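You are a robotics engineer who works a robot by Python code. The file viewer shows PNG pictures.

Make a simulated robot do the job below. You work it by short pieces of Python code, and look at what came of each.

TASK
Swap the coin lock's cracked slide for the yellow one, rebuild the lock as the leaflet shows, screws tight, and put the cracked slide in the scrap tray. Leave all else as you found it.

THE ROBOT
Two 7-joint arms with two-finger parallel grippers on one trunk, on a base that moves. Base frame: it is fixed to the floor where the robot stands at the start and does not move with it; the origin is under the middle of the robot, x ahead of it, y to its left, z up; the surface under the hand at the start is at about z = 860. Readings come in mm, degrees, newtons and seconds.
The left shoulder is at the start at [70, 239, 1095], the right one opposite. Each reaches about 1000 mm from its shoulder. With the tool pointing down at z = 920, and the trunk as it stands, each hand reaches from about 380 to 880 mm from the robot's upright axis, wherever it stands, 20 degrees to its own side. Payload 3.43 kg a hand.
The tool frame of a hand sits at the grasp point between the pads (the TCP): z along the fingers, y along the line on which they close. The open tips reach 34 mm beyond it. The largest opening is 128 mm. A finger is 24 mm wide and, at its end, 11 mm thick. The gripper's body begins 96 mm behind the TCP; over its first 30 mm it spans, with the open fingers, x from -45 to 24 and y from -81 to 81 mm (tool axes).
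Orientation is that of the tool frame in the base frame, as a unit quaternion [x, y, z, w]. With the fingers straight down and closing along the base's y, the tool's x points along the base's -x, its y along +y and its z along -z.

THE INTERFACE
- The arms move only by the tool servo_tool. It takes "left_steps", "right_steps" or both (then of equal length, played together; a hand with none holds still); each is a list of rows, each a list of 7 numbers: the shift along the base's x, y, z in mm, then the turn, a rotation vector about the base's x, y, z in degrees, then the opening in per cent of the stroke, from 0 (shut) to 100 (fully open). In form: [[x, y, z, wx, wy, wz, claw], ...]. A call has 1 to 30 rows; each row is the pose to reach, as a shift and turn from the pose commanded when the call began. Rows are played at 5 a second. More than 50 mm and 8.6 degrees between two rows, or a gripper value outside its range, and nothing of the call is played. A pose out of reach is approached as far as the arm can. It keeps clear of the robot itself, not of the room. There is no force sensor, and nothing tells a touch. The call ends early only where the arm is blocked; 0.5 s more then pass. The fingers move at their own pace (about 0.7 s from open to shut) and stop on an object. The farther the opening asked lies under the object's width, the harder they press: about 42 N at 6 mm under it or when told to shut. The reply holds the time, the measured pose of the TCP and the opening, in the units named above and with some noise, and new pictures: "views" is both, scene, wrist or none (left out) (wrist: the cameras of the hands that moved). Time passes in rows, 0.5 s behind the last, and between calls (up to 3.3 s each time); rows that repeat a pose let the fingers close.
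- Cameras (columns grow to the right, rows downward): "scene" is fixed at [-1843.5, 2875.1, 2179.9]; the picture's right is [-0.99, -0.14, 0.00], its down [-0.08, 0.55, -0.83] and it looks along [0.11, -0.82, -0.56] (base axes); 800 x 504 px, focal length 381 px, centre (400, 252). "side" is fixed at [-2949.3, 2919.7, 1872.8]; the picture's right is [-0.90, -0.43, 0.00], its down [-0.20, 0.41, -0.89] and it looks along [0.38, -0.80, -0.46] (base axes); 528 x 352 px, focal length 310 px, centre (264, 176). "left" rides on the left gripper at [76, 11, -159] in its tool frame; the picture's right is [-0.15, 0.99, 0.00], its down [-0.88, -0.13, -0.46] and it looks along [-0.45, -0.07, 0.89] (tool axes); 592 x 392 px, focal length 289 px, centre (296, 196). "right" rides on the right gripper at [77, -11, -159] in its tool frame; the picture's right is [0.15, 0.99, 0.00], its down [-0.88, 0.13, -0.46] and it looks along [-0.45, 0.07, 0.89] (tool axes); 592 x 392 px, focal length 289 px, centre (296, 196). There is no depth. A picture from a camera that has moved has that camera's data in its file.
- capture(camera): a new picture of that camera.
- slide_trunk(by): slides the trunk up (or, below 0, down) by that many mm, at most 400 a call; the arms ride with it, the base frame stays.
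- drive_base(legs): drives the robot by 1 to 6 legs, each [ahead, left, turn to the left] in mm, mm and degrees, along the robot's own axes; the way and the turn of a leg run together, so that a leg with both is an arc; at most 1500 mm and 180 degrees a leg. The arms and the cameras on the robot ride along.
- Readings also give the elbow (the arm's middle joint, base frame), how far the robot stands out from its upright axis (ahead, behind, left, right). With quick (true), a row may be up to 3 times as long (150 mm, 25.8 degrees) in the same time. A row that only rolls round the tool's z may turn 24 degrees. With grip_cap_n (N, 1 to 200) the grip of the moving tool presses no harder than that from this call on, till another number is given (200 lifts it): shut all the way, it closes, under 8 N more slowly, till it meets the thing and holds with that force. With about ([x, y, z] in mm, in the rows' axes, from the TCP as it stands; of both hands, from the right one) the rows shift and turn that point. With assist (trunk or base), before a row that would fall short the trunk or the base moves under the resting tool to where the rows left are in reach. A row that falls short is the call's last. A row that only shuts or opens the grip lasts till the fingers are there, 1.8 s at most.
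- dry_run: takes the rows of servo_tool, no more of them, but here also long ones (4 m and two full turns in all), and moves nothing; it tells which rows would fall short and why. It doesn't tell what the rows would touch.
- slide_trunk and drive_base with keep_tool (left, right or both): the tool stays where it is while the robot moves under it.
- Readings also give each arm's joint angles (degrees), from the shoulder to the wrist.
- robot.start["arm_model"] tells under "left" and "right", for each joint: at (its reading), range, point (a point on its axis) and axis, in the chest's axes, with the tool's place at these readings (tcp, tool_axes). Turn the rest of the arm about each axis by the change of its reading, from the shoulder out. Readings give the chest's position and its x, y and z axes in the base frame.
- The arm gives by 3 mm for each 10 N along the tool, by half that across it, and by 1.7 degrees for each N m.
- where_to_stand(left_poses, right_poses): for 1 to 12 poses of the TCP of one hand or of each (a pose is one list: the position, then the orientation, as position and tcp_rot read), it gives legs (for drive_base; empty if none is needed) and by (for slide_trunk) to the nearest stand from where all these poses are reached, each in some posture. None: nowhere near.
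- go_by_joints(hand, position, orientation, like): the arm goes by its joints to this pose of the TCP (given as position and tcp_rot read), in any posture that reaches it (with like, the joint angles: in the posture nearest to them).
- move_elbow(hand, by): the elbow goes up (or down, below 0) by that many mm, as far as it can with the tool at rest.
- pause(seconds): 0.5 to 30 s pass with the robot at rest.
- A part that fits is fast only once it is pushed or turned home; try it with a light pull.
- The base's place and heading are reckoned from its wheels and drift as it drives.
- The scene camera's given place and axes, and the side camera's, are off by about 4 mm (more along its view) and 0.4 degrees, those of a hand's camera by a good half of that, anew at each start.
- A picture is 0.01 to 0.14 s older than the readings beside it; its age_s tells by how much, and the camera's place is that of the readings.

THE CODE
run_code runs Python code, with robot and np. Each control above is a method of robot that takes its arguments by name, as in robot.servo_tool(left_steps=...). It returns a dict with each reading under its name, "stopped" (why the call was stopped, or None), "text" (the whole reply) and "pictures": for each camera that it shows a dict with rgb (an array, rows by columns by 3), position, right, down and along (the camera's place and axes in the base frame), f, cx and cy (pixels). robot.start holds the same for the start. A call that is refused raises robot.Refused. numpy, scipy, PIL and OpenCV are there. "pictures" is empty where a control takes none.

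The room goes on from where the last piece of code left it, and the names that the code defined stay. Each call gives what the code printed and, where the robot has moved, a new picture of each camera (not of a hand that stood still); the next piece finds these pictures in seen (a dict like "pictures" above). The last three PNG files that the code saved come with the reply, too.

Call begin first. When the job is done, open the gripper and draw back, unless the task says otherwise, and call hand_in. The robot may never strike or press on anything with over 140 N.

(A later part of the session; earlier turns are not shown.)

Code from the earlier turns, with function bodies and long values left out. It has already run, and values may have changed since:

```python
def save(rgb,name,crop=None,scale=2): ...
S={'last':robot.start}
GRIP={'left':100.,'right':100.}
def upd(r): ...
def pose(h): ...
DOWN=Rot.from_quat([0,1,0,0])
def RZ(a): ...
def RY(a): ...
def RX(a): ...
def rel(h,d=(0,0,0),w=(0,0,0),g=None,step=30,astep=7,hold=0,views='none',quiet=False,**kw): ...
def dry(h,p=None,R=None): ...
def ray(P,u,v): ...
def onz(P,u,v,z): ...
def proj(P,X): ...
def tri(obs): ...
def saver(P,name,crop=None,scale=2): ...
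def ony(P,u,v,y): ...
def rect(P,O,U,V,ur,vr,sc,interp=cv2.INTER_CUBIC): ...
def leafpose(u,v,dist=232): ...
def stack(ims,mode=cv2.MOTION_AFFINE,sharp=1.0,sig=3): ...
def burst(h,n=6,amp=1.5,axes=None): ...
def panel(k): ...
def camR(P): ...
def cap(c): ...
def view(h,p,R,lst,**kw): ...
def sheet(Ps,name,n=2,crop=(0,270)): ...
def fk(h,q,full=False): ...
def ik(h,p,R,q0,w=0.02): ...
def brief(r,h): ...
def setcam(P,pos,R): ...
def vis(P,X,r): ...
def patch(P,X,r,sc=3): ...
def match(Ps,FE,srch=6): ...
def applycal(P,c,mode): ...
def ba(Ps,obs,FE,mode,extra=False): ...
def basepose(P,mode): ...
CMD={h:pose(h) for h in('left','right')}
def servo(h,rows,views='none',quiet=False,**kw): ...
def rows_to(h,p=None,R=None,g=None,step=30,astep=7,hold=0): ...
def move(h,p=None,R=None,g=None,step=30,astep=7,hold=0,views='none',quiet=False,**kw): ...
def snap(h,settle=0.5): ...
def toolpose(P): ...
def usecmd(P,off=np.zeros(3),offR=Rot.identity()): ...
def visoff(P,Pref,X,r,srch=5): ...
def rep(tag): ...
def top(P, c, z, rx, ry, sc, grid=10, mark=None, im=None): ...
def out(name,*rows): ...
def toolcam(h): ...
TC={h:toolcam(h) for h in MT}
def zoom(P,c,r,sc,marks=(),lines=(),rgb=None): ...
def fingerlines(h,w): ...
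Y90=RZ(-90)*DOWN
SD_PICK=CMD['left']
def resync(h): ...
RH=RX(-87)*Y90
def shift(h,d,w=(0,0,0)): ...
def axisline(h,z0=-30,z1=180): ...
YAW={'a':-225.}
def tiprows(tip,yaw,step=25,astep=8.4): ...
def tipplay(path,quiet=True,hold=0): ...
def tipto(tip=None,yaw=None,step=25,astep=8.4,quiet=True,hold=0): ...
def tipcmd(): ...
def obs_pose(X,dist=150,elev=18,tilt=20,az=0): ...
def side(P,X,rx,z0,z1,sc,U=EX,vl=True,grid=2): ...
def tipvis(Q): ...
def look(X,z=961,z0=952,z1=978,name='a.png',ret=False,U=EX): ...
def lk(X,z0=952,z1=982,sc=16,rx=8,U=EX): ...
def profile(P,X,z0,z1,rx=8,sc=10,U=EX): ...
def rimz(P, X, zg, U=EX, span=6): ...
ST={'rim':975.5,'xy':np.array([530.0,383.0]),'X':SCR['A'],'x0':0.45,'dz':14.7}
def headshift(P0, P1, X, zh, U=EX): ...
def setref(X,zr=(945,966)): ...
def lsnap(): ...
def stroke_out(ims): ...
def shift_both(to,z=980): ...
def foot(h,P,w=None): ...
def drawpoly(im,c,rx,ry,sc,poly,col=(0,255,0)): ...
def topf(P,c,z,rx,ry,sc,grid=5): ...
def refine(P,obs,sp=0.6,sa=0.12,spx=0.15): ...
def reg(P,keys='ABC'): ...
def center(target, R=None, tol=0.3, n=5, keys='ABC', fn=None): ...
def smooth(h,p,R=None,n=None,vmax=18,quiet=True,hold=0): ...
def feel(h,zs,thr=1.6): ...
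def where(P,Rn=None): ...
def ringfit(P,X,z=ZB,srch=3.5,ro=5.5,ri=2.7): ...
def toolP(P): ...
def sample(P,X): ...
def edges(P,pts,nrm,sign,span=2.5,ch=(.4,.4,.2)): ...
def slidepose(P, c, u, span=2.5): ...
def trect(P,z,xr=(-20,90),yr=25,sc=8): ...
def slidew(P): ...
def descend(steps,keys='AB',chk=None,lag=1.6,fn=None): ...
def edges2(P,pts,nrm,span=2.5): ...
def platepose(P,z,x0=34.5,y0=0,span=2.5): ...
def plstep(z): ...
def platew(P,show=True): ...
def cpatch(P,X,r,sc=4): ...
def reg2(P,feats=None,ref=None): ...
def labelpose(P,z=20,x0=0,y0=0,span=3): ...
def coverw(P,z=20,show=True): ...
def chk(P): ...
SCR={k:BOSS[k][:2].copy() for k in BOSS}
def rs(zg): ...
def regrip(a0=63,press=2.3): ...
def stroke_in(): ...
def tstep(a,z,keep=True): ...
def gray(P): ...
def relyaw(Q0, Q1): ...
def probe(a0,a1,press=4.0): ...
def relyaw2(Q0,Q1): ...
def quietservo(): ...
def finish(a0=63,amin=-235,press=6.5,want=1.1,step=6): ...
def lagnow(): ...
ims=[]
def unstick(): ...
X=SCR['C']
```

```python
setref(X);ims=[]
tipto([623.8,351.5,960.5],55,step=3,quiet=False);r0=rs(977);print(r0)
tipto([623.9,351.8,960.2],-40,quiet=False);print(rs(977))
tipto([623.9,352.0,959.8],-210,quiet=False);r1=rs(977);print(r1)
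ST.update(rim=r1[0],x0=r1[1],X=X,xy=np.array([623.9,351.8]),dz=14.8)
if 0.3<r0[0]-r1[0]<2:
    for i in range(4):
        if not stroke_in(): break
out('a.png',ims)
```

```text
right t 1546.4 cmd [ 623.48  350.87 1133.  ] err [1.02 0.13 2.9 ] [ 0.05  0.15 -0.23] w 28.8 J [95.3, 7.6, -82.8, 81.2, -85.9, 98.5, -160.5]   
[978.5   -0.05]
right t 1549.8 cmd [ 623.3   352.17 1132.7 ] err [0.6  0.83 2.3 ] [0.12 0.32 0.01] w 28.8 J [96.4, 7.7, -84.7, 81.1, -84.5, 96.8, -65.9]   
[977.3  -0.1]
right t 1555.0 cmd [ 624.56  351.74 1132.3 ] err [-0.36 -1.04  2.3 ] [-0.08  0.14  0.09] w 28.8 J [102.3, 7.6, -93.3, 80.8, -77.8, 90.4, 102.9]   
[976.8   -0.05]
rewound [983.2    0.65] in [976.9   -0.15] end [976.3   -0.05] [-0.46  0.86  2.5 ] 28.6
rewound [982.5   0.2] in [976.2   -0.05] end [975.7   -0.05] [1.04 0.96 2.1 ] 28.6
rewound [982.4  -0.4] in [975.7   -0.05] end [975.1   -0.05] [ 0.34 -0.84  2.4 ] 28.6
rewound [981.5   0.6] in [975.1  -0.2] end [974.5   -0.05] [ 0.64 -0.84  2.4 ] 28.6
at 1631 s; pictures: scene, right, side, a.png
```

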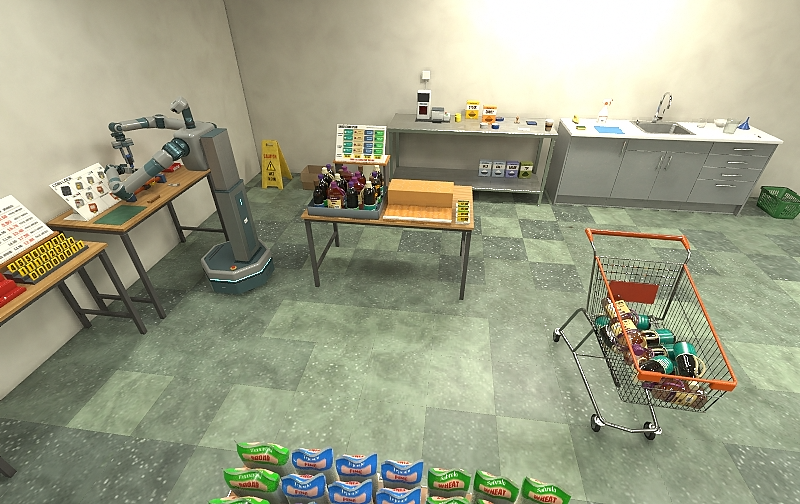

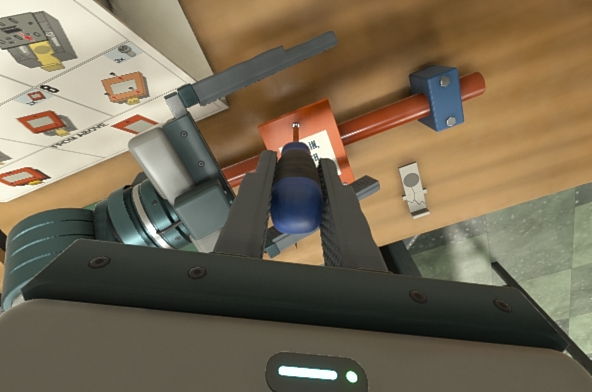

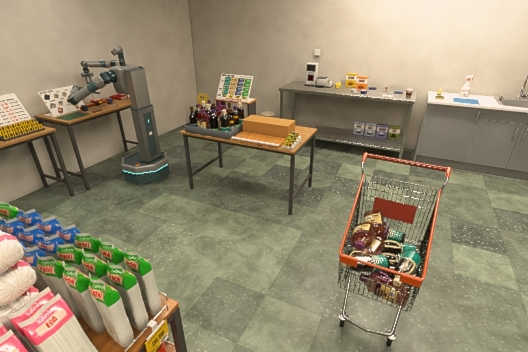

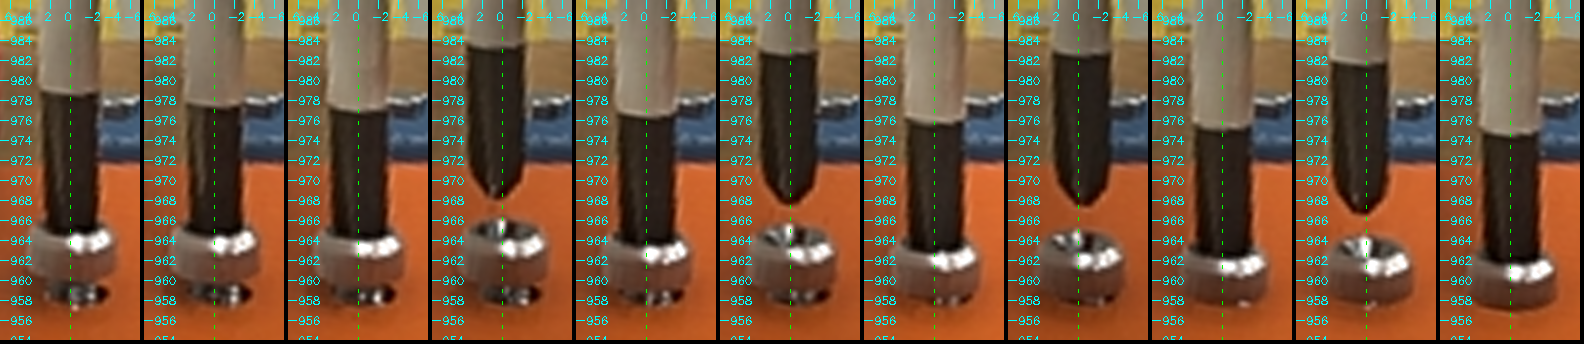

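```python
ims=[]
done,a=finish(a0=62,amin=-200,step=7,want=1.4)
print(done,a,unstick())
if not done:
    done,a=finish(a0=min(62,round(a+272)),amin=-150,step=4,want=1.4)
    print(done,a,unstick())
out('a.png',ims)
```

```text
in [974.5    0.05]
[(55, 0.17, 28.6), (48, 0.18, 28.6), (41, 0.06, 28.6), (34, 0.15, 28.6), (27, 0.31, 28.6), (20, -0.15, 28.6), (13, -0.04, 28.6), (6, 0.06, 28.6), (-1, 0.22, 28.6), (-8, 0.32, 28.6), (-15, -0.12, 28.5), (-22, 0.05, 28.5), (-29, 0.02, 28.5), (-36, 0.12, 28.5), (-43, 0.06, 28.5), (-50, 0.28, 28.5), (-57, -0.16, 28.5), (-64, 0.02, 28.5), (-71, 0.19, 28.5), (-78, -0.02, 28.5), (-85, 0.14, 28.5), (-92, 0.07, 28.5), (-99, 0.04, 28.5), (-106, 0.24, 28.5), (-113, 0.07, 28.5), (-120, 0.24, 28.5), (-127, 0.02, 28.5), (-134, 0.33, 28.5), (-141, 0.29, 28.5), (-148, 0.23, 28.5), (-155, 0.1, 28.5), (-162, 0.06, 28.5), (-169, 0.14, 28.5), (-176, 0.06, 28.5), (-183, 0.31, 28.5), (-190, 0.37, 28.5), (-197, 0.25, 28.5), (-204, 0.26, 28.5)]
rim [974.2    0.05]
unwound [(-190, 0.37, 28.5), (-197, 0.25, 28.5), (-204, 0.26, 28.5), (-203.4, -0.11, 28.5)]
right t 1692.7 cmd [ 624.58  351.61 1134.4 ] err [ 2.02  0.79 -1.8 ] [-0.4   0.32 -0.37] w 28.5 J [95.7, 7.4, -84.3, 81.0, -85.5, 97.5, 98.0]   
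yaw -203.4 rim [974.3  -0.1] lag -0.13 28.5
yaw -202.8 rim [976.8   0.6] lag -0.23 28.5
False -203.4 True
in [975.   0.]
[(58, 0.25, 28.5), (54, 0.29, 28.5), (50, -0.08, 28.5), (46, -0.06, 28.5), (42, -0.05, 28.5), (38, -0.05, 28.5), (34, -0.1, 28.5), (30, -0.01, 28.5), (26, 0.11, 28.5), (22, -0.01, 28.5), (18, 0.05, 28.5), (14, 0.06, 28.5), (10, 0.26, 28.5), (6, 0.2, 28.5), (2, 0.05, 28.5), (-2, -0.06, 28.5), (-6, 0.05, 28.5), (-10, -0.05, 28.5), (-14, 0.1, 28.5), (-18, 0.19, 28.5), (-22, 0.26, 28.5), (-26, 0.45, 28.5), (-28.5, 0.38, 28.5), (-32.5, 0.12, 28.5), (-36.5, 0.01, 28.5), (-40.5, 0.37, 28.5), (-44.5, 0.33, 28.5), (-48.5, 0.47, 28.5), (-51.0, 0.57, 28.5), (-53.5, 0.47, 28.5), (-56.0, 0.08, 28.5), (-60.0, 0.52, 28.5), (-62.5, 0.53, 28.5), (-65.0, 0.68, 28.5), (-67.5, 0.5, 28.5), (-70.0, 0.7, 28.5), (-72.5, 0.45, 28.5), (-76.5, 0.56, 28.5), (-79.0, 0.56, 28.5), (-81.5, 0.64, 28.5), (-84.0, 0.77, 28.5), (-86.5, 0.41, 28.5), (-90.5, 0.56, 28.5), (-93.0, 0.3, 28.5), (-97.0, 0.69, 28.5), (-99.5, 0.74, 28.5), (-102.0, 0.8, 28.5), (-104.5, 0.44, 28.5), (-108.5, 0.99, 28.5), (-111.0, 0.59, 28.5), (-113.5, 0.79, 28.5), (-116.0, 0.53, 28.5), (-118.5, 0.65, 28.5), (-121.0, 0.58, 28.5), (-123.5, 0.51, 28.5), (-126.0, 2.3, 28.5)]
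rim [974.3   0. ]
unwound [(-123.5, 0.51, 28.5), (-126.0, 2.3, 28.5), (-123.92684614200104, 0.62, 28.5), (-123.32684614200105, 0.18, 28.5)]
right t 1775.9 cmd [ 624.2   352.44 1134.5 ] err [-0.4  -0.54 -1.6 ] [ 0.41 -0.04  0.04] w 28.5 J [94.2, 7.8, -82.1, 82.0, -87.2, 98.4, 18.1]   
yaw -123.3 rim [974.3  -0.2] lag 0.14 28.5
yaw -122.7 rim [976.8   0.8] lag -0.01 28.5
True -123.32684614200105 True
at 1779 s; pictures: scene, right, side, a.png
```

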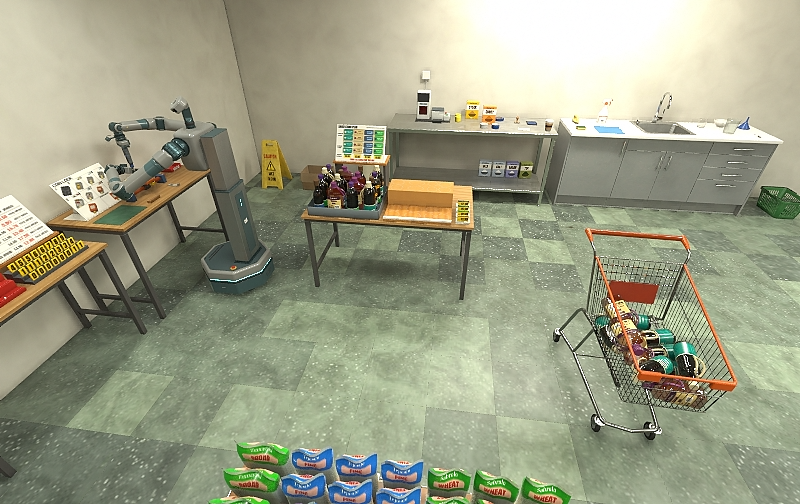

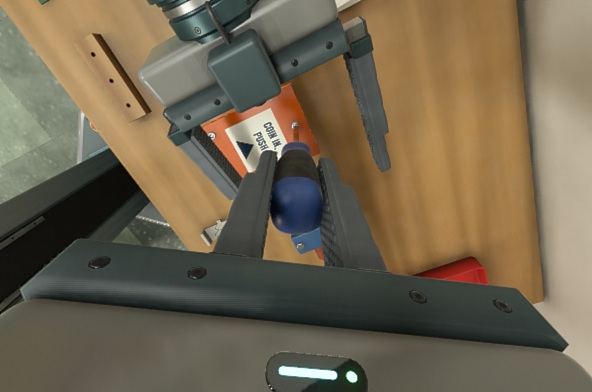

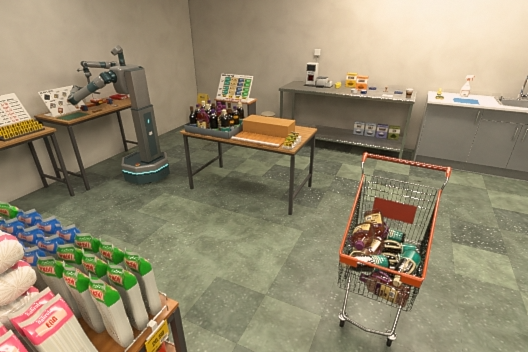

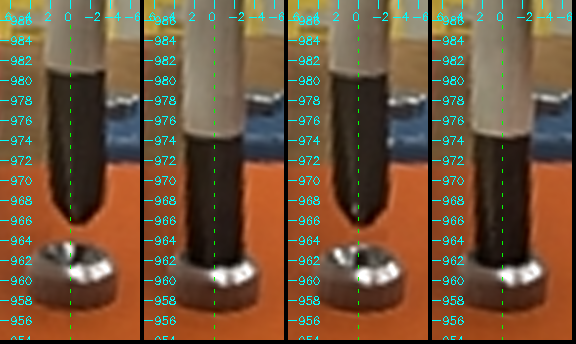

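```python
t=tipcmd();tipto([t[0],t[1],1000],step=6)
tipto([624,220,1000],-60)
tipto([450,200,1010],0,quiet=False)
move('left',[560,420,1080],None,step=20,quiet=True)
move('left',[450,445,1090],RH,g=45,step=20,hold=2)
move('right',[448.5,300,1143],DOWN,g=0,step=20,quiet=True)
move('right',[448.5,347.3,1143],DOWN,step=12)
Pl=snap('left');Pr=snap('right')
ax=[(proj(TC['left'],np.array([120,0,99.])),proj(TC['left'],np.array([-60,0,99.])))]
out('a.png',[zoom(Pl,(296,130),(80,130),3,lines=ax),zoom(Pr,(330,170),(110,100),3.3)])
```

```text
right t 1785.6 cmd [ 449.3  199.9 1182.5] err [-0.2 -2.  -0.8] [ 0.    0.34 -0.23] w 28.5 J [101.8, 31.9, -78.8, 124.6, -71.6, 98.2, -84.5]   
left t 1789.6 cmd [ 450.  445. 1090.] err [ 0.3 -0.6  1.6] [ 0.15 -0.07  0.4 ] w 58.1 J [23.9, 59.0, -35.4, 122.1, 138.8, -45.3, -75.0]   
right t 1793.4 cmd [ 448.5  347.3 1143. ] err [-0.9  0.6 -0.3] [ 0.    0.34 -0.23] w 28.5 J [98.8, 11.2, -83.0, 113.6, -78.4, 94.2, -76.2]
at 1794 s; pictures: scene, right, left, side, a.png
```

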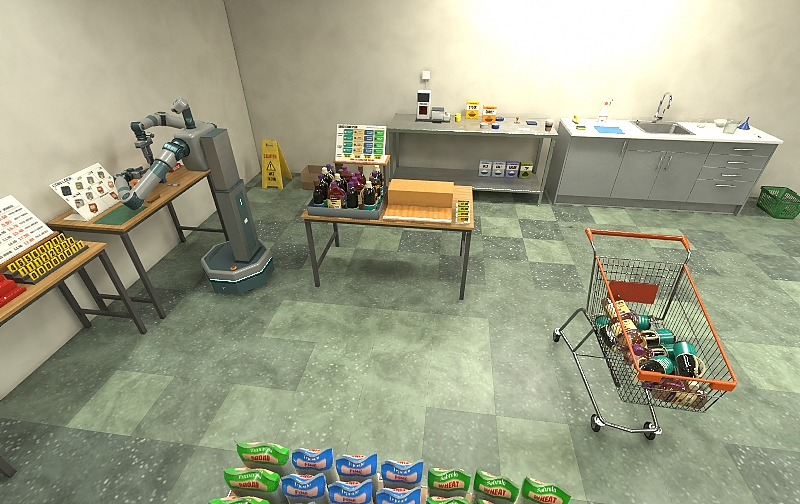

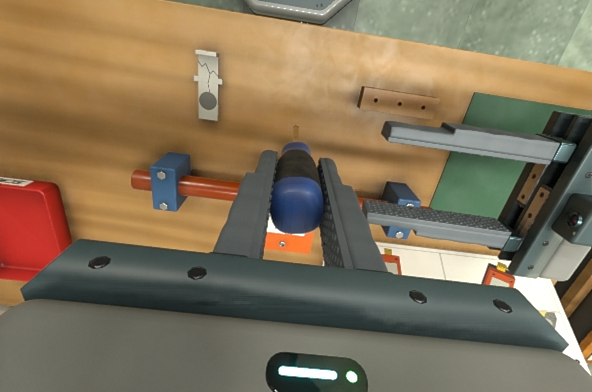

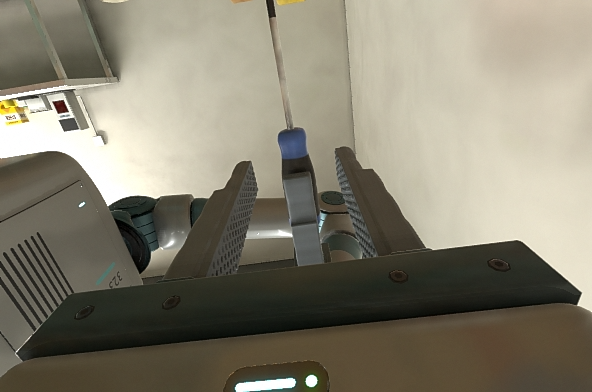

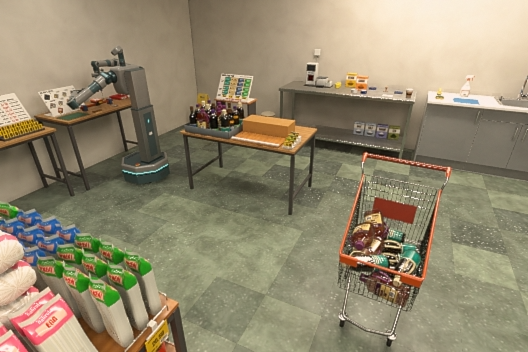

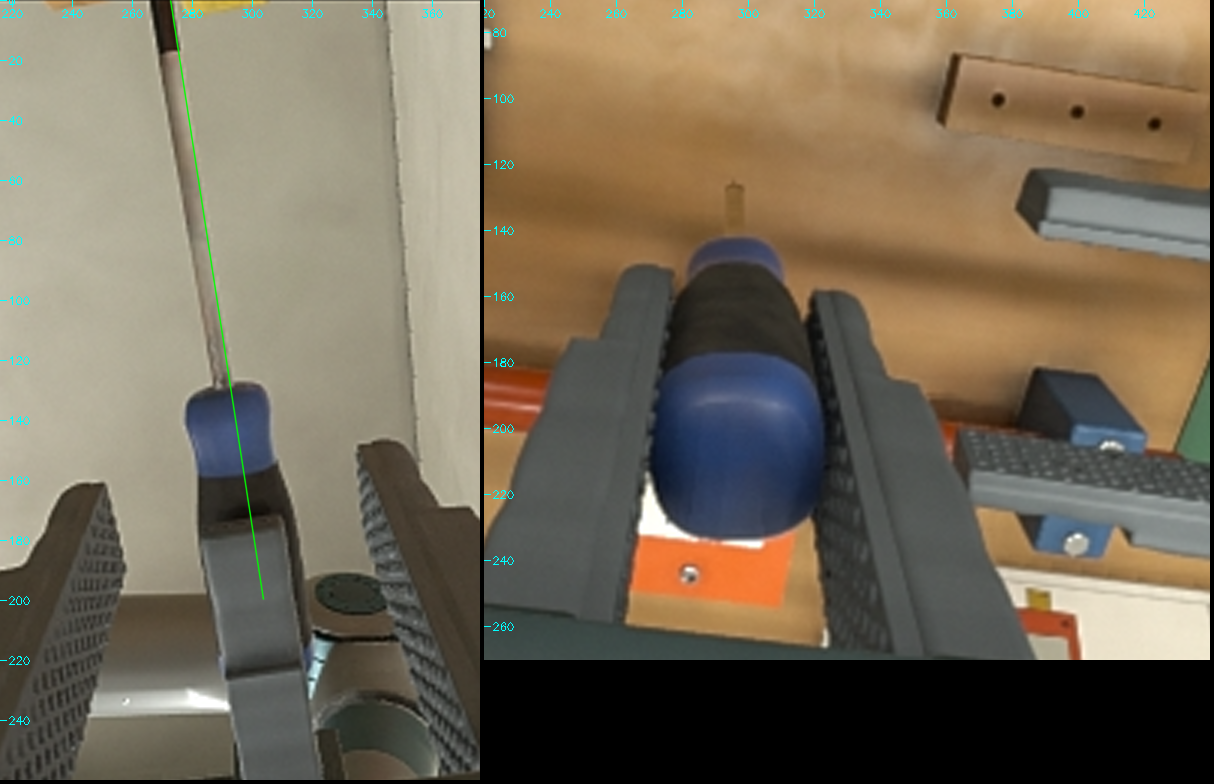

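```python
move('left',[448.2,371,1089.5],RH,step=12)
Pl=snap('left');Pr=snap('right')
ax=[(proj(TC['left'],np.array([120,0,31.])),proj(TC['left'],np.array([-30,0,23.])))]
out('a.png',[zoom(Pl,(296,130),(80,130),3,lines=ax),zoom(Pr,(310,170),(90,100),3.3)])
```

```text
left t 1796.3 cmd [ 448.2  371.  1089.5] err [ 0.  -0.9  0.7] [0.04 0.05 0.4 ] w 58.1 J [31.2, 52.1, -45.2, 125.7, 126.7, -36.5, -64.3]
at 1797 s; pictures: scene, left, side, a.png
```

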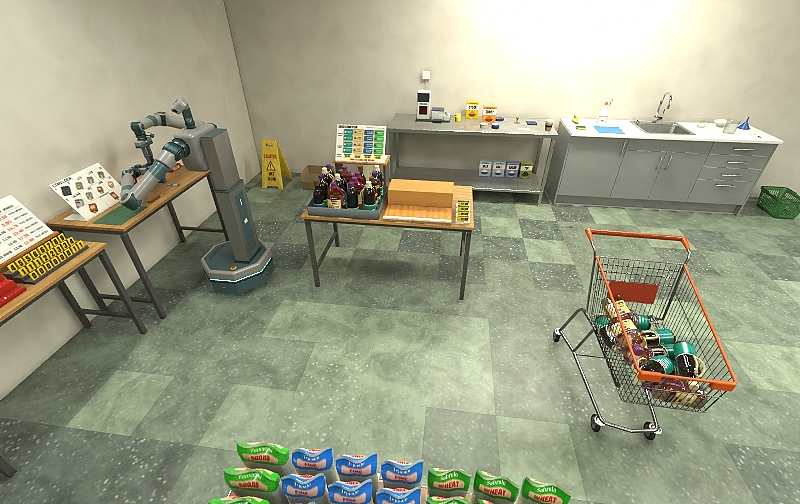

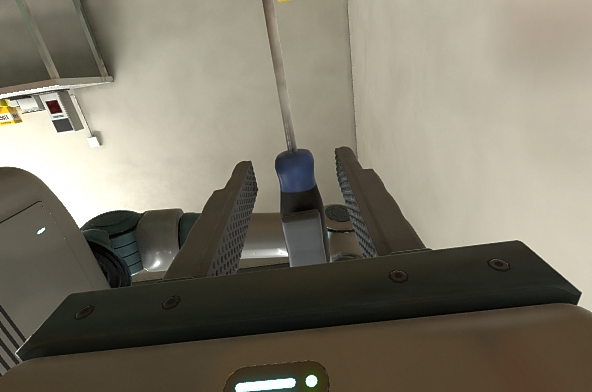

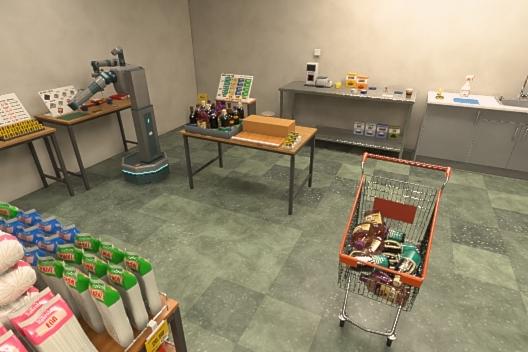

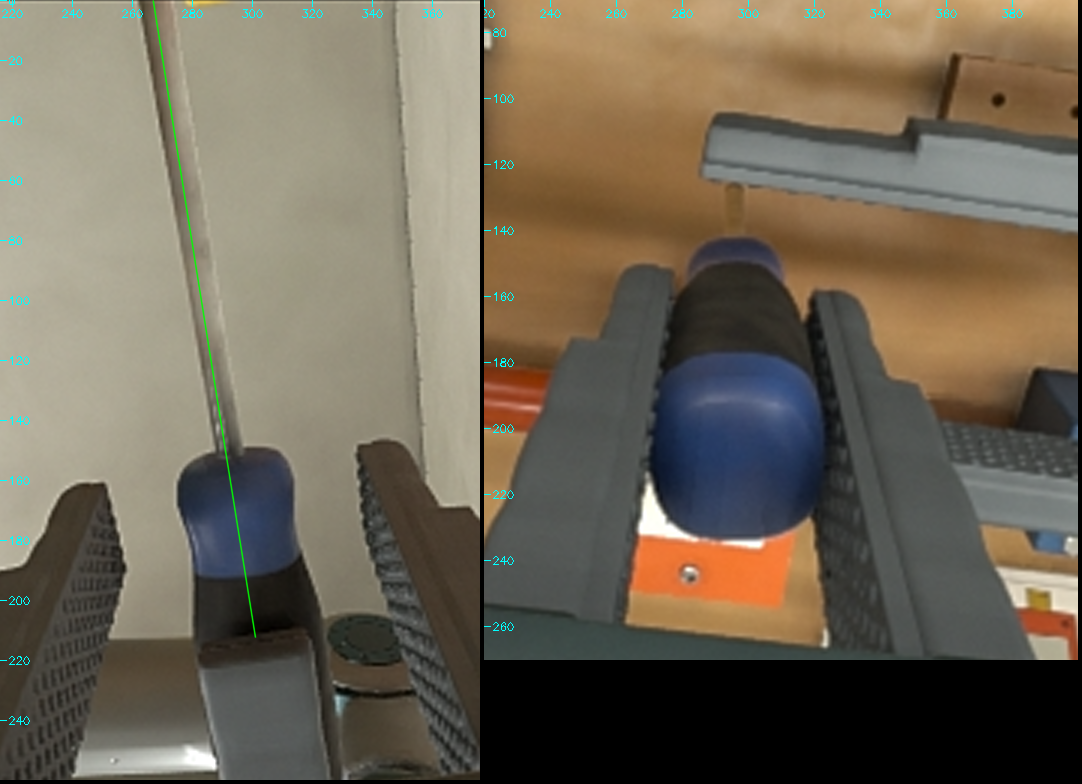

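```python
print(CMD, GRIP)
rel('left',[0.8,0,0])
r=rel('left',g=0,hold=5)
print(S['last']['text'][:1500])
```

```text
{'left': (array([ 448.2,  371. , 1089.5]), Rotation.from_matrix(array([[-0.  ,  1.  ,  0.  ],
                            [ 0.05,  0.  , -1.  ],
                            [-1.  , -0.  , -0.05]]))), 'right': (array([ 448.5,  347.3, 1143. ]), Rotation.from_matrix(array([[-1.,  0.,  0.],
                            [ 0.,  1.,  0.],
                            [ 0.,  0., -1.]])))} {'left': 45, 'right': 0}
left t 1797.8 cmd [ 449.   371.  1089.5] err [-0.9 -1.5  0. ] [0.04 0.05 0.4 ] w 58.1 J [31.1, 52.1, -45.2, 125.6, 126.7, -36.6, -64.5]   
left t 1799.3 cmd [ 449.   371.  1089.5] err [-0.7 -1.6  0.1] [0.09 0.22 0.35] w 26.8 J [31.0, 52.0, -45.1, 125.6, 126.7, -36.5, -64.4]   
time_s: 1799.3
left_position: [448.3, 369.4, 1089.6]
left_tcp_rot: [0.511, 0.516, -0.486, 0.487]
left_width: 26.8
left_joint angles: [31.0, 52.0, -45.1, 125.6, 126.7, -36.5, -64.4]
left_elbow: [236.4, 863.3, 1048.3]
right_position: [447.3, 347.9, 1142.7]
right_tcp_rot: [0.002, 1.0, 0.0, -0.004]
right_width: 28.5
right_joint angles: [98.9, 11.2, -82.9, 113.5, -78.2, 94.3, -76.2]
right_elbow: [490.4, 12.4, 1347.1]
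left joints allow a turn about the tool's z of: [120.0, -270.0]
trunk travel left (down, up): [-759.0, 181.0]
robot x, y, heading: [4.2, 305.0, 0.1]
stands out: [566.0, 299.0, 648.0, 356.0]
chest position: [5.0, 302.1, 1276.9]
chest axes: [[1.0, 0.0022, -0.0037], [-0.0022, 1.0, -0.0013], [0.0037, 0.0013, 1.0]]
at 1799 s; pictures: scene, left, side
```

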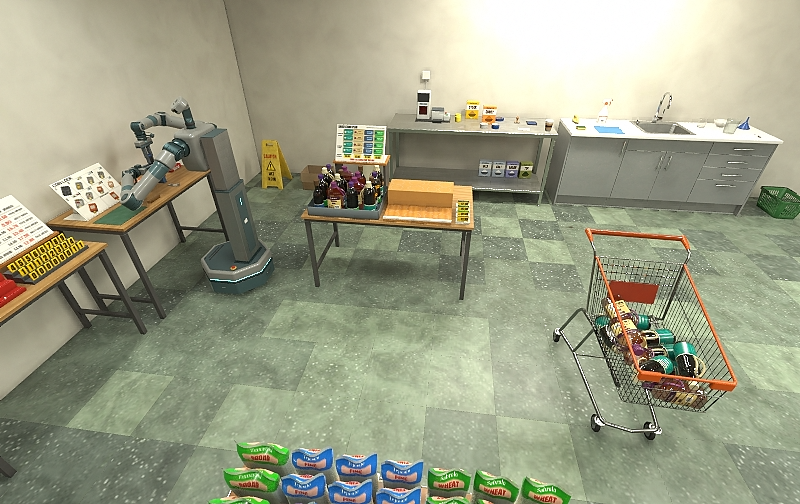

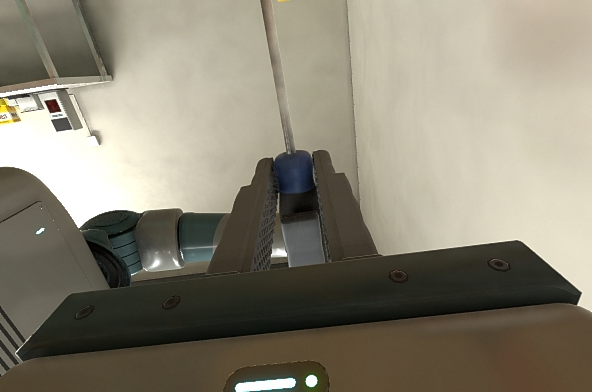

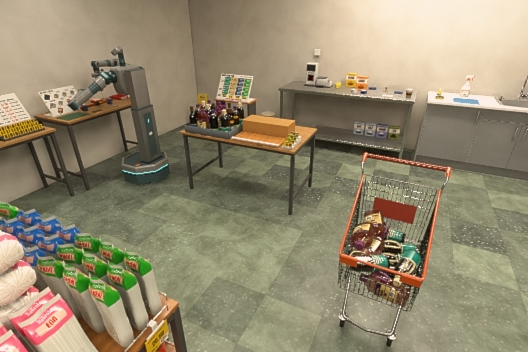

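```python
rel('right',g=45,hold=5)
rel('right',[0,0,45],step=10)
rel('right',[0,0,47],step=15)
a=snap('right'); b=snap('left')
out('c1.png',[a['rgb'],b['rgb']])
print(S['last']['left_width'])
```

```text
right t 1801.3 cmd [ 448.5  347.3 1143. ] err [-1.1  0.6 -0.1] [ 0.    0.11 -0.23] w 57.7 J [99.0, 11.2, -82.9, 113.8, -78.5, 94.3, -76.0]   
right t 1802.8 cmd [ 448.5  347.3 1188. ] err [ 0.7 -0.3  0.1] [ 0.    0.11 -0.23] w 57.7 J [102.5, 11.0, -79.7, 111.4, -74.0, 96.9, -77.0]   
right t 1804.2 cmd [ 448.5  347.3 1235. ] err [ 1.2 -0.6  0.9] [ 0.    0.11 -0.23] w 57.7 J [106.5, 10.8, -77.1, 108.4, -69.5, 99.3, -78.5]   
26.8
at 1805 s; pictures: scene, right, side, c1.png
```

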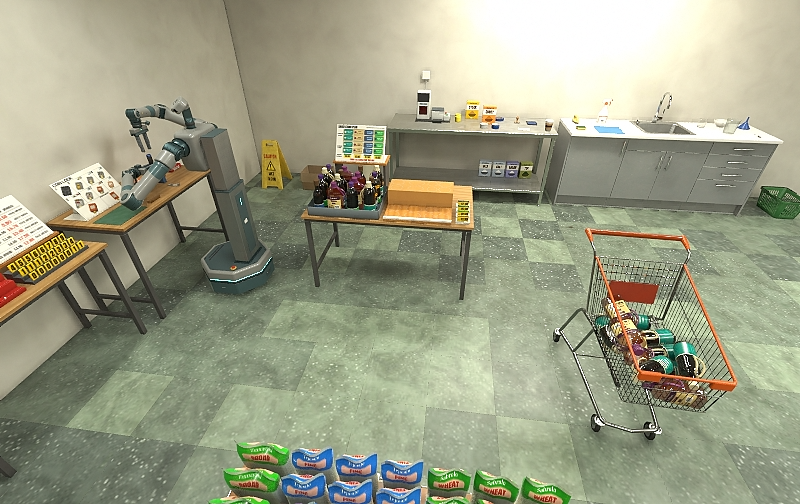

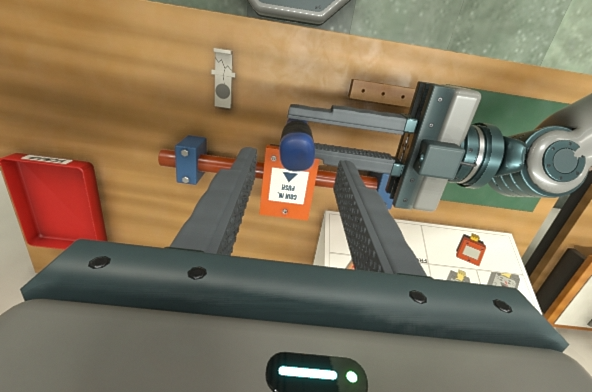

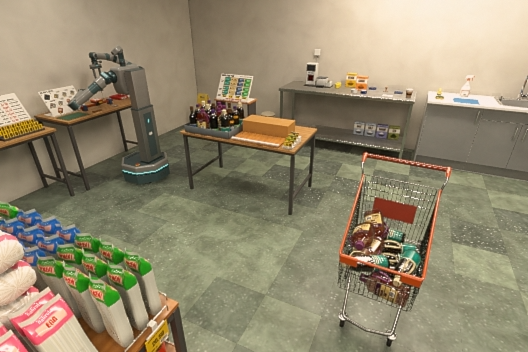

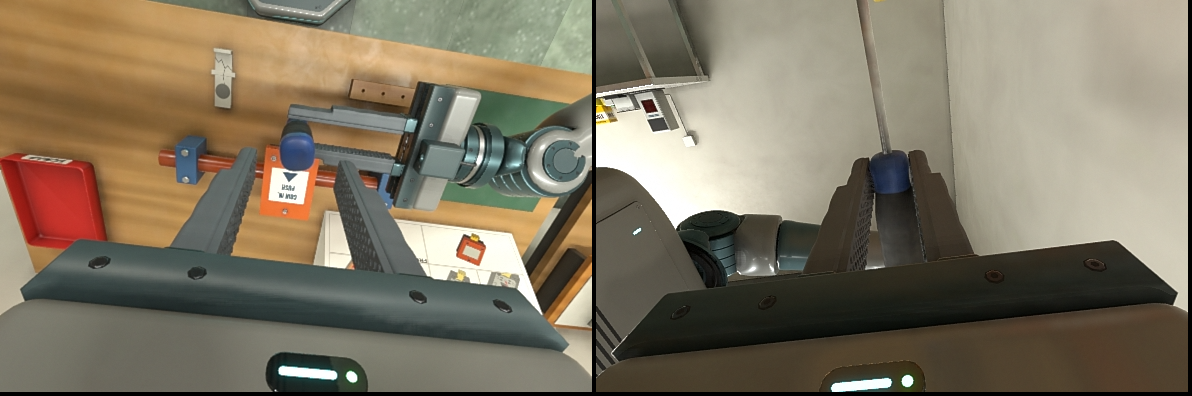

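```python
import inspect
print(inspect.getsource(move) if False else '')
move('right',[450,100,1230],DOWN)
print(dry('left',[450,380,1120],RX(-45)*Y90))
print(SD_PICK)
```

```text
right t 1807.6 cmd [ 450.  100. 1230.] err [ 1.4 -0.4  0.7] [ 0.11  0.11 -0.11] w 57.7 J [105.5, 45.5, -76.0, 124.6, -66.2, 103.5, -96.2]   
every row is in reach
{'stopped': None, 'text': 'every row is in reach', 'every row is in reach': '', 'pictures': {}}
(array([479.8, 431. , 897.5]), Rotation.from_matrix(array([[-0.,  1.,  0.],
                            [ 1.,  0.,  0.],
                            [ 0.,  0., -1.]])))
at 1808 s; pictures: scene, right, side
```

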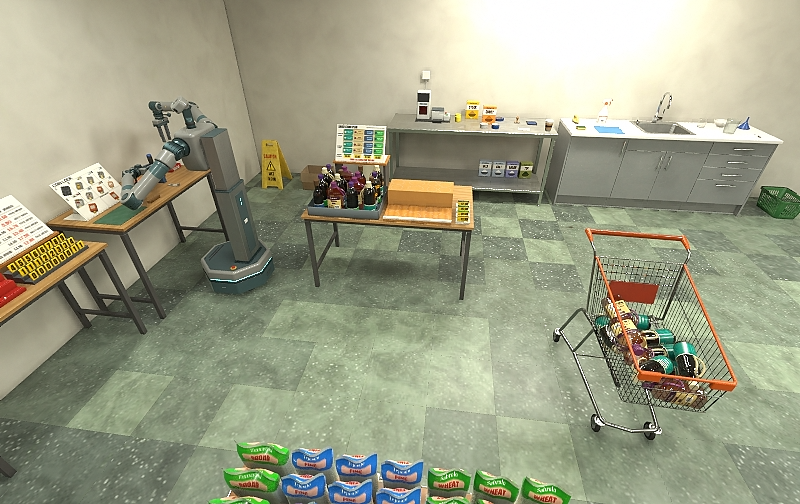

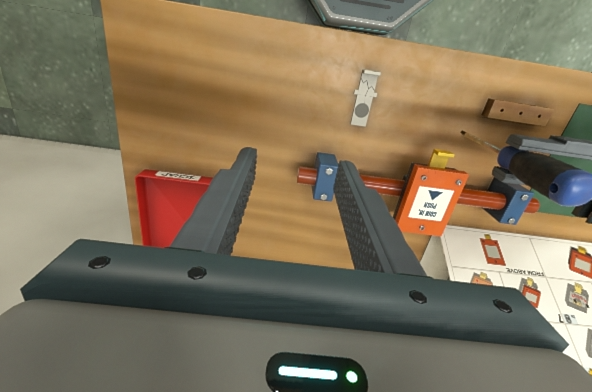

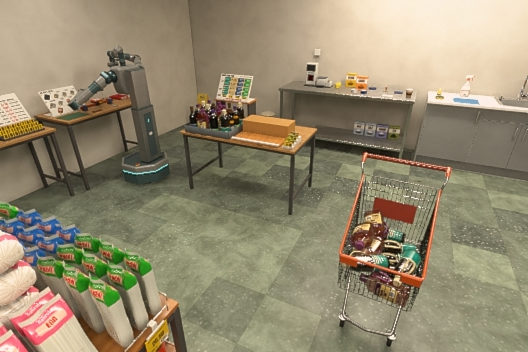

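```python
move('left',[450,380,1120],RX(-45)*Y90)
print(dry('left',[450,431,1060],Y90)['text'])
move('left',[450,431,1060],Y90)
move('left',[479.8,431,1000],Y90)
a=snap('left'); b=snap('right')
out('c1.png',[a['rgb'],b['rgb']])
```

```text
left t 1809.4 cmd [ 450.  380. 1120.] err [-0.3  0.1  1.1] [0.03 0.02 0.26] w 26.8 J [71.2, 51.3, -64.4, 132.9, 97.4, -61.6, -12.2]   
every row is in reach
every row is in reach
left t 1811.8 cmd [ 450.  431. 1060.] err [-0.5 -1.3  0.7] [ 0.16  0.   -0.  ] w 26.3 J [85.9, 35.7, -81.4, 130.1, 91.1, -97.0, 4.1]   
left t 1813.0 cmd [ 479.8  431.  1000. ] err [-0.9  0.4  2.7] [ 0. -0. -0.] w 26.3 J [80.6, 35.8, -85.7, 124.7, 82.8, -93.3, -1.8]
at 1814 s; pictures: scene, left, side, c1.png
```

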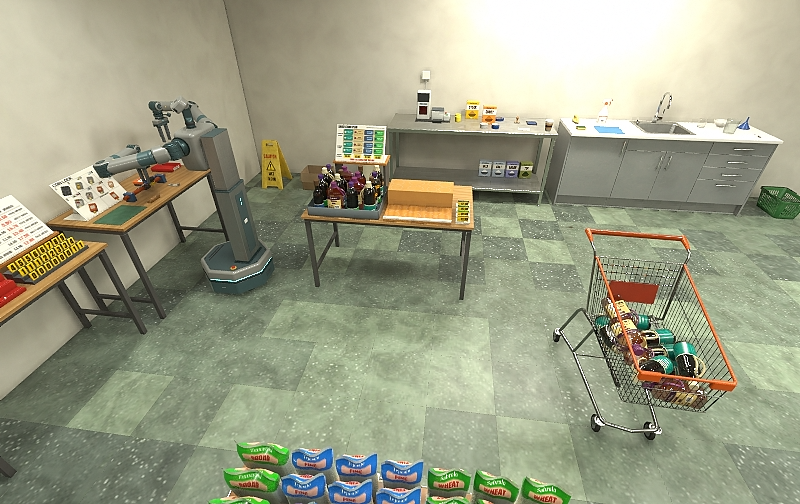

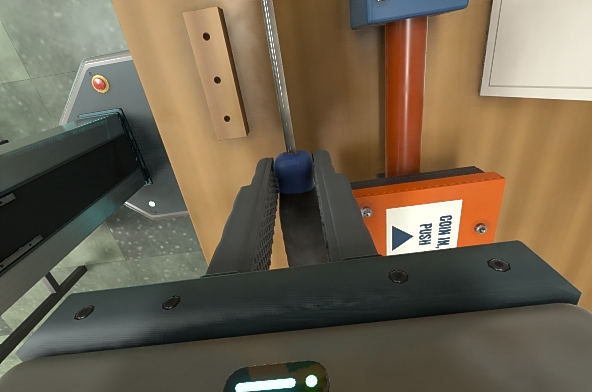

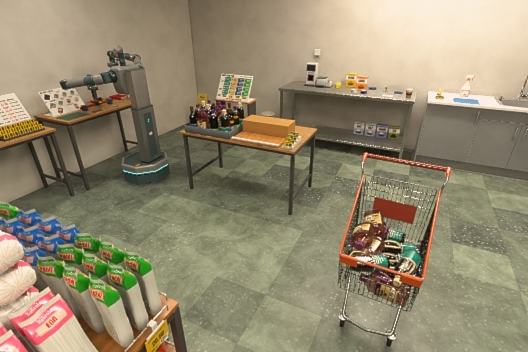

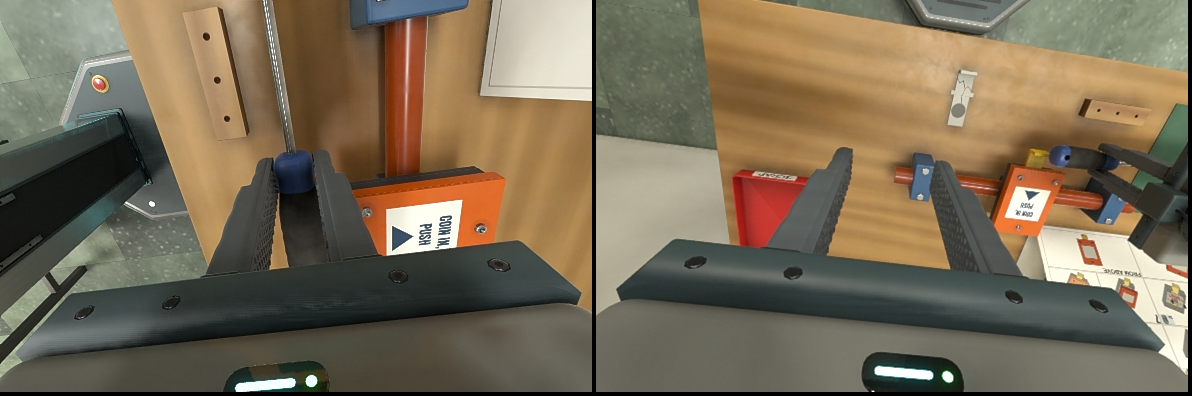

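```python
move('left',[464,431,1000],Y90)
move('left',[464,431,960],Y90,step=10)
b1=snap('right')
move('left',[464,431,922],Y90,step=8)
a=snap('left'); b=snap('right')
out('c1.png',[a['rgb'],b['rgb']],[zoom(b1,[480,370,930],70,4) if False else b1['rgb']])
```

```text
left t 1814.7 cmd [ 464.  431. 1000.] err [-1.  -0.7  1.5] [ 0.08 -0.08 -0.  ] w 26.3 J [80.3, 35.9, -85.8, 127.5, 82.6, -93.6, 0.8]   
left t 1816.0 cmd [464. 431. 960.] err [-0.8 -1.7  0.7] [-0. -0. -0.] w 26.3 J [76.5, 35.8, -88.1, 126.4, 77.3, -91.6, 0.0]   
left t 1817.9 cmd [464. 431. 922.] err [-1.1 -0.7 -0.3] [ 0.  0. -0.] w 26.3 J [72.9, 35.7, -90.3, 124.5, 72.4, -89.4, -1.2]
at 1819 s; pictures: scene, left, side, c1.png
```

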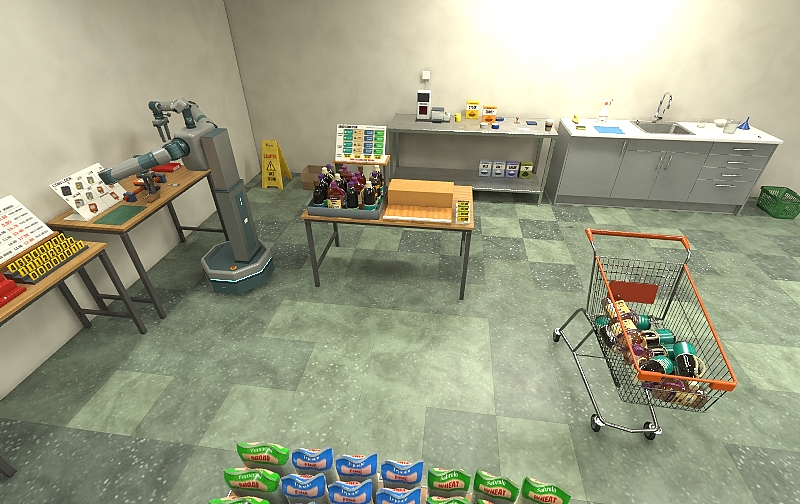

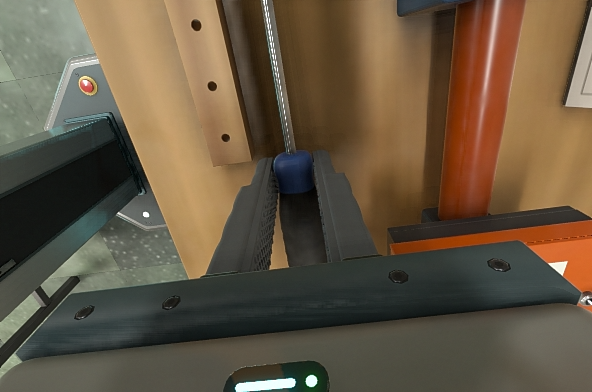

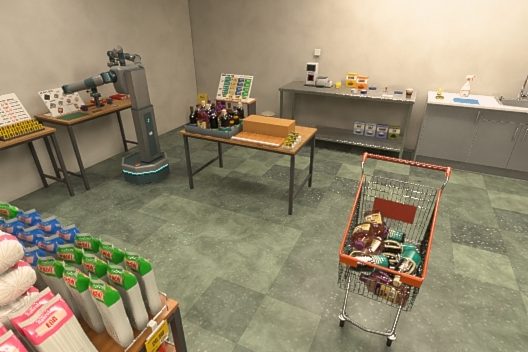

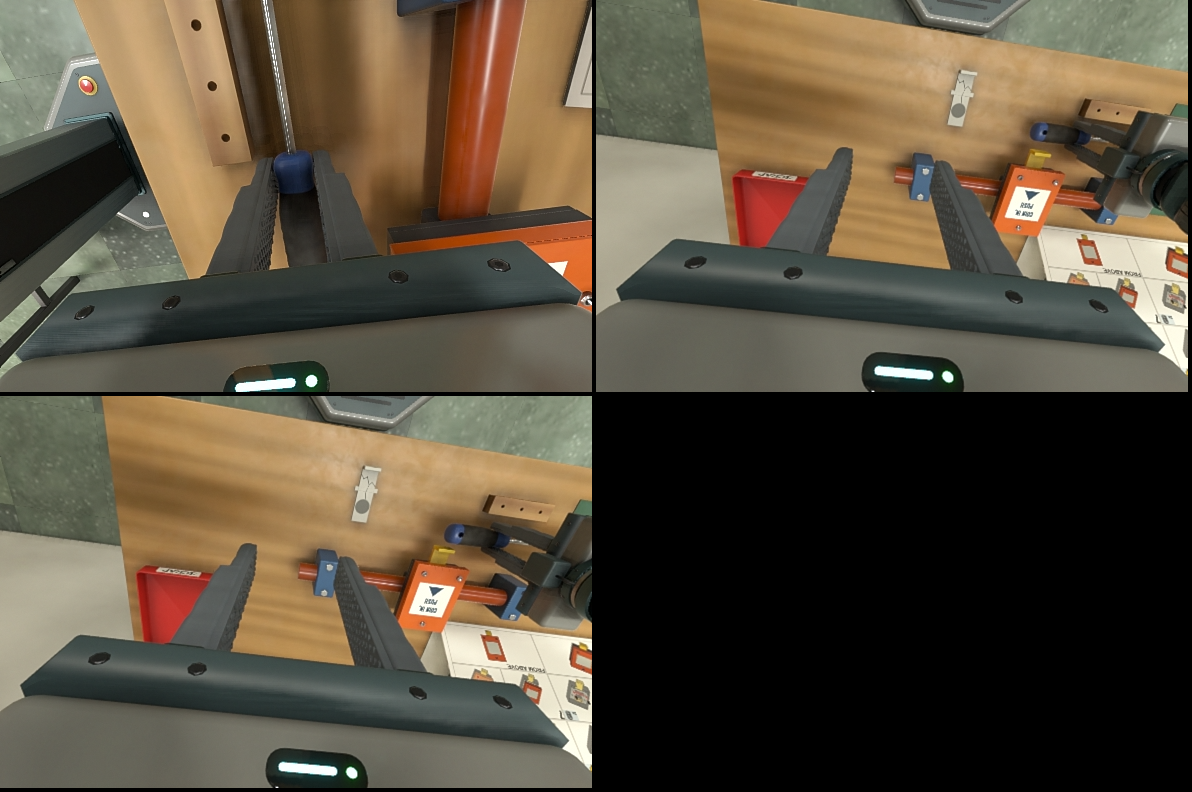

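```python
move('left',[479.8,431,916],Y90,step=6)
move('left',[479.8,431,906],Y90,step=5)
feel('left',[903,901,899.5,898.5,897.5])
a=snap('left'); b=snap('right')
out('c1.png',[a['rgb'],b['rgb']])
```

```text
left t 1819.9 cmd [479.8 431.  916. ] err [-0.5 -1.2  0.6] [ 0.16  0.   -0.  ] w 26.3 J [72.8, 35.3, -90.3, 121.5, 72.4, -88.7, -3.7]   
left t 1820.6 cmd [479.8 431.  906. ] err [-0.6 -0.1  0.9] [ 0.16  0.   -0.  ] w 26.3 J [71.9, 35.4, -90.7, 121.0, 71.4, -88.1, -4.1]   
903 [479.64 429.64 904.33] 1.33
901 [479.1  429.62 901.87] 0.87
899.5 [479.06 430.33 900.14] 0.64
898.5 [479.26 429.36 900.  ] 1.5
897.5 [478.76 429.94 898.58] 1.08
at 1827 s; pictures: scene, left, side, c1.png
```

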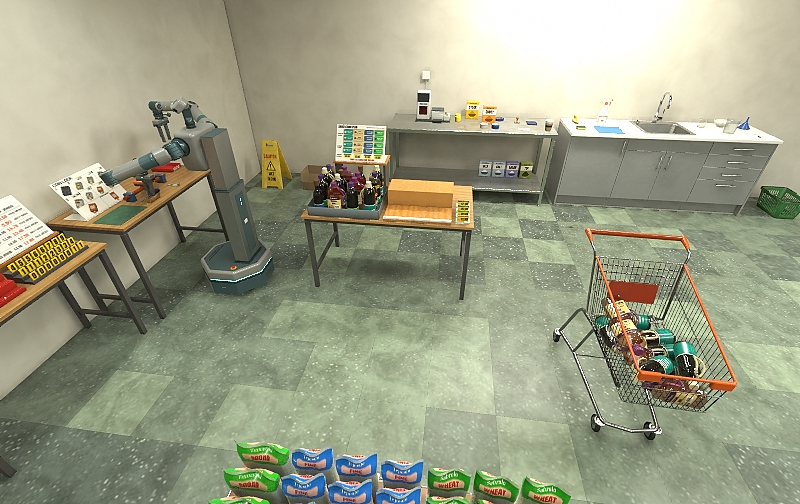

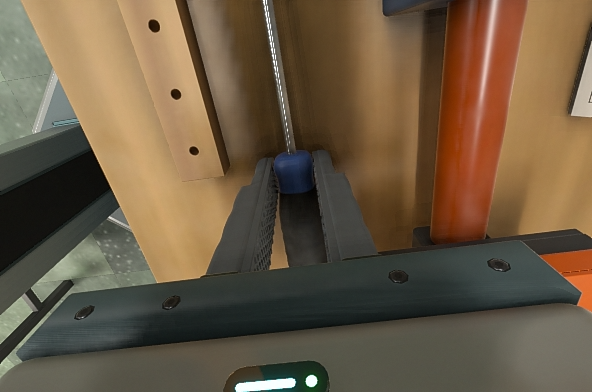

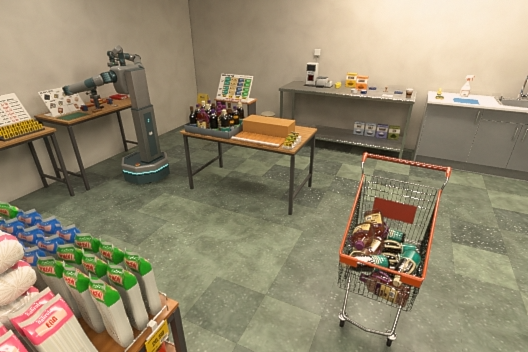

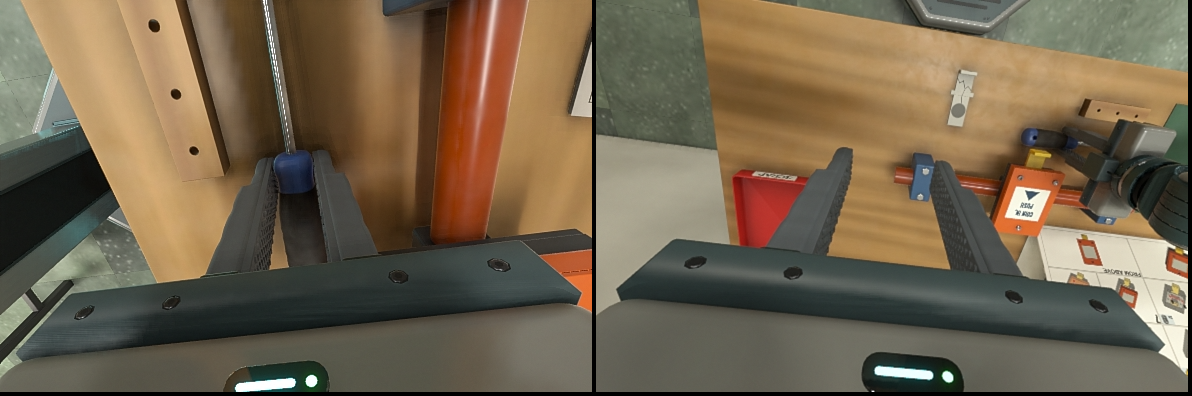

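```python
feel('left',[896.5])
rel('left',g=24,hold=3)
rel('left',g=30,hold=3)
rel('left',g=38,hold=3)
a0=snap('left')
move('left',[479.8,431,940],Y90,step=8)
move('left',[479.8,431,1040],Y90,step=20)
a=snap('left'); b=snap('right')
out('c1.png',[a0['rgb'],a['rgb']],[b['rgb']])
```

```text
896.5 [480.03 429.23 897.24] 0.74
left t 1829.1 cmd [479.8 431.  896.5] err [-0.9 -0.9 -1. ] [ 0.16  0.   -0.  ] w 30.2 J [71.0, 35.2, -91.2, 120.3, 70.3, -87.5, -4.4]   
left t 1830.3 cmd [479.8 431.  896.5] err [-1.2 -1.  -0.6] [ 0.16 -0.16 -0.08] w 38.5 J [71.0, 35.1, -91.2, 120.5, 70.0, -87.6, -4.2]   
left t 1831.5 cmd [479.8 431.  896.5] err [-0.5 -1.9  0.1] [ 0.16 -0.16 -0.08] w 48.4 J [71.0, 35.2, -91.2, 120.6, 70.0, -87.6, -4.2]   
left t 1833.8 cmd [479.8 431.  940. ] err [ 0.2 -1.5  0.7] [ 0.16 -0.16 -0.08] w 48.4 J [75.9, 35.5, -89.6, 123.1, 75.7, -89.8, -2.6]   
left t 1835.2 cmd [ 479.8  431.  1040. ] err [ 0.3 -1.1  0.7] [ 0.16 -0.16 -0.08] w 48.4 J [84.5, 35.6, -83.0, 125.1, 88.0, -95.8, -1.0]
at 1836 s; pictures: scene, left, side, c1.png
```

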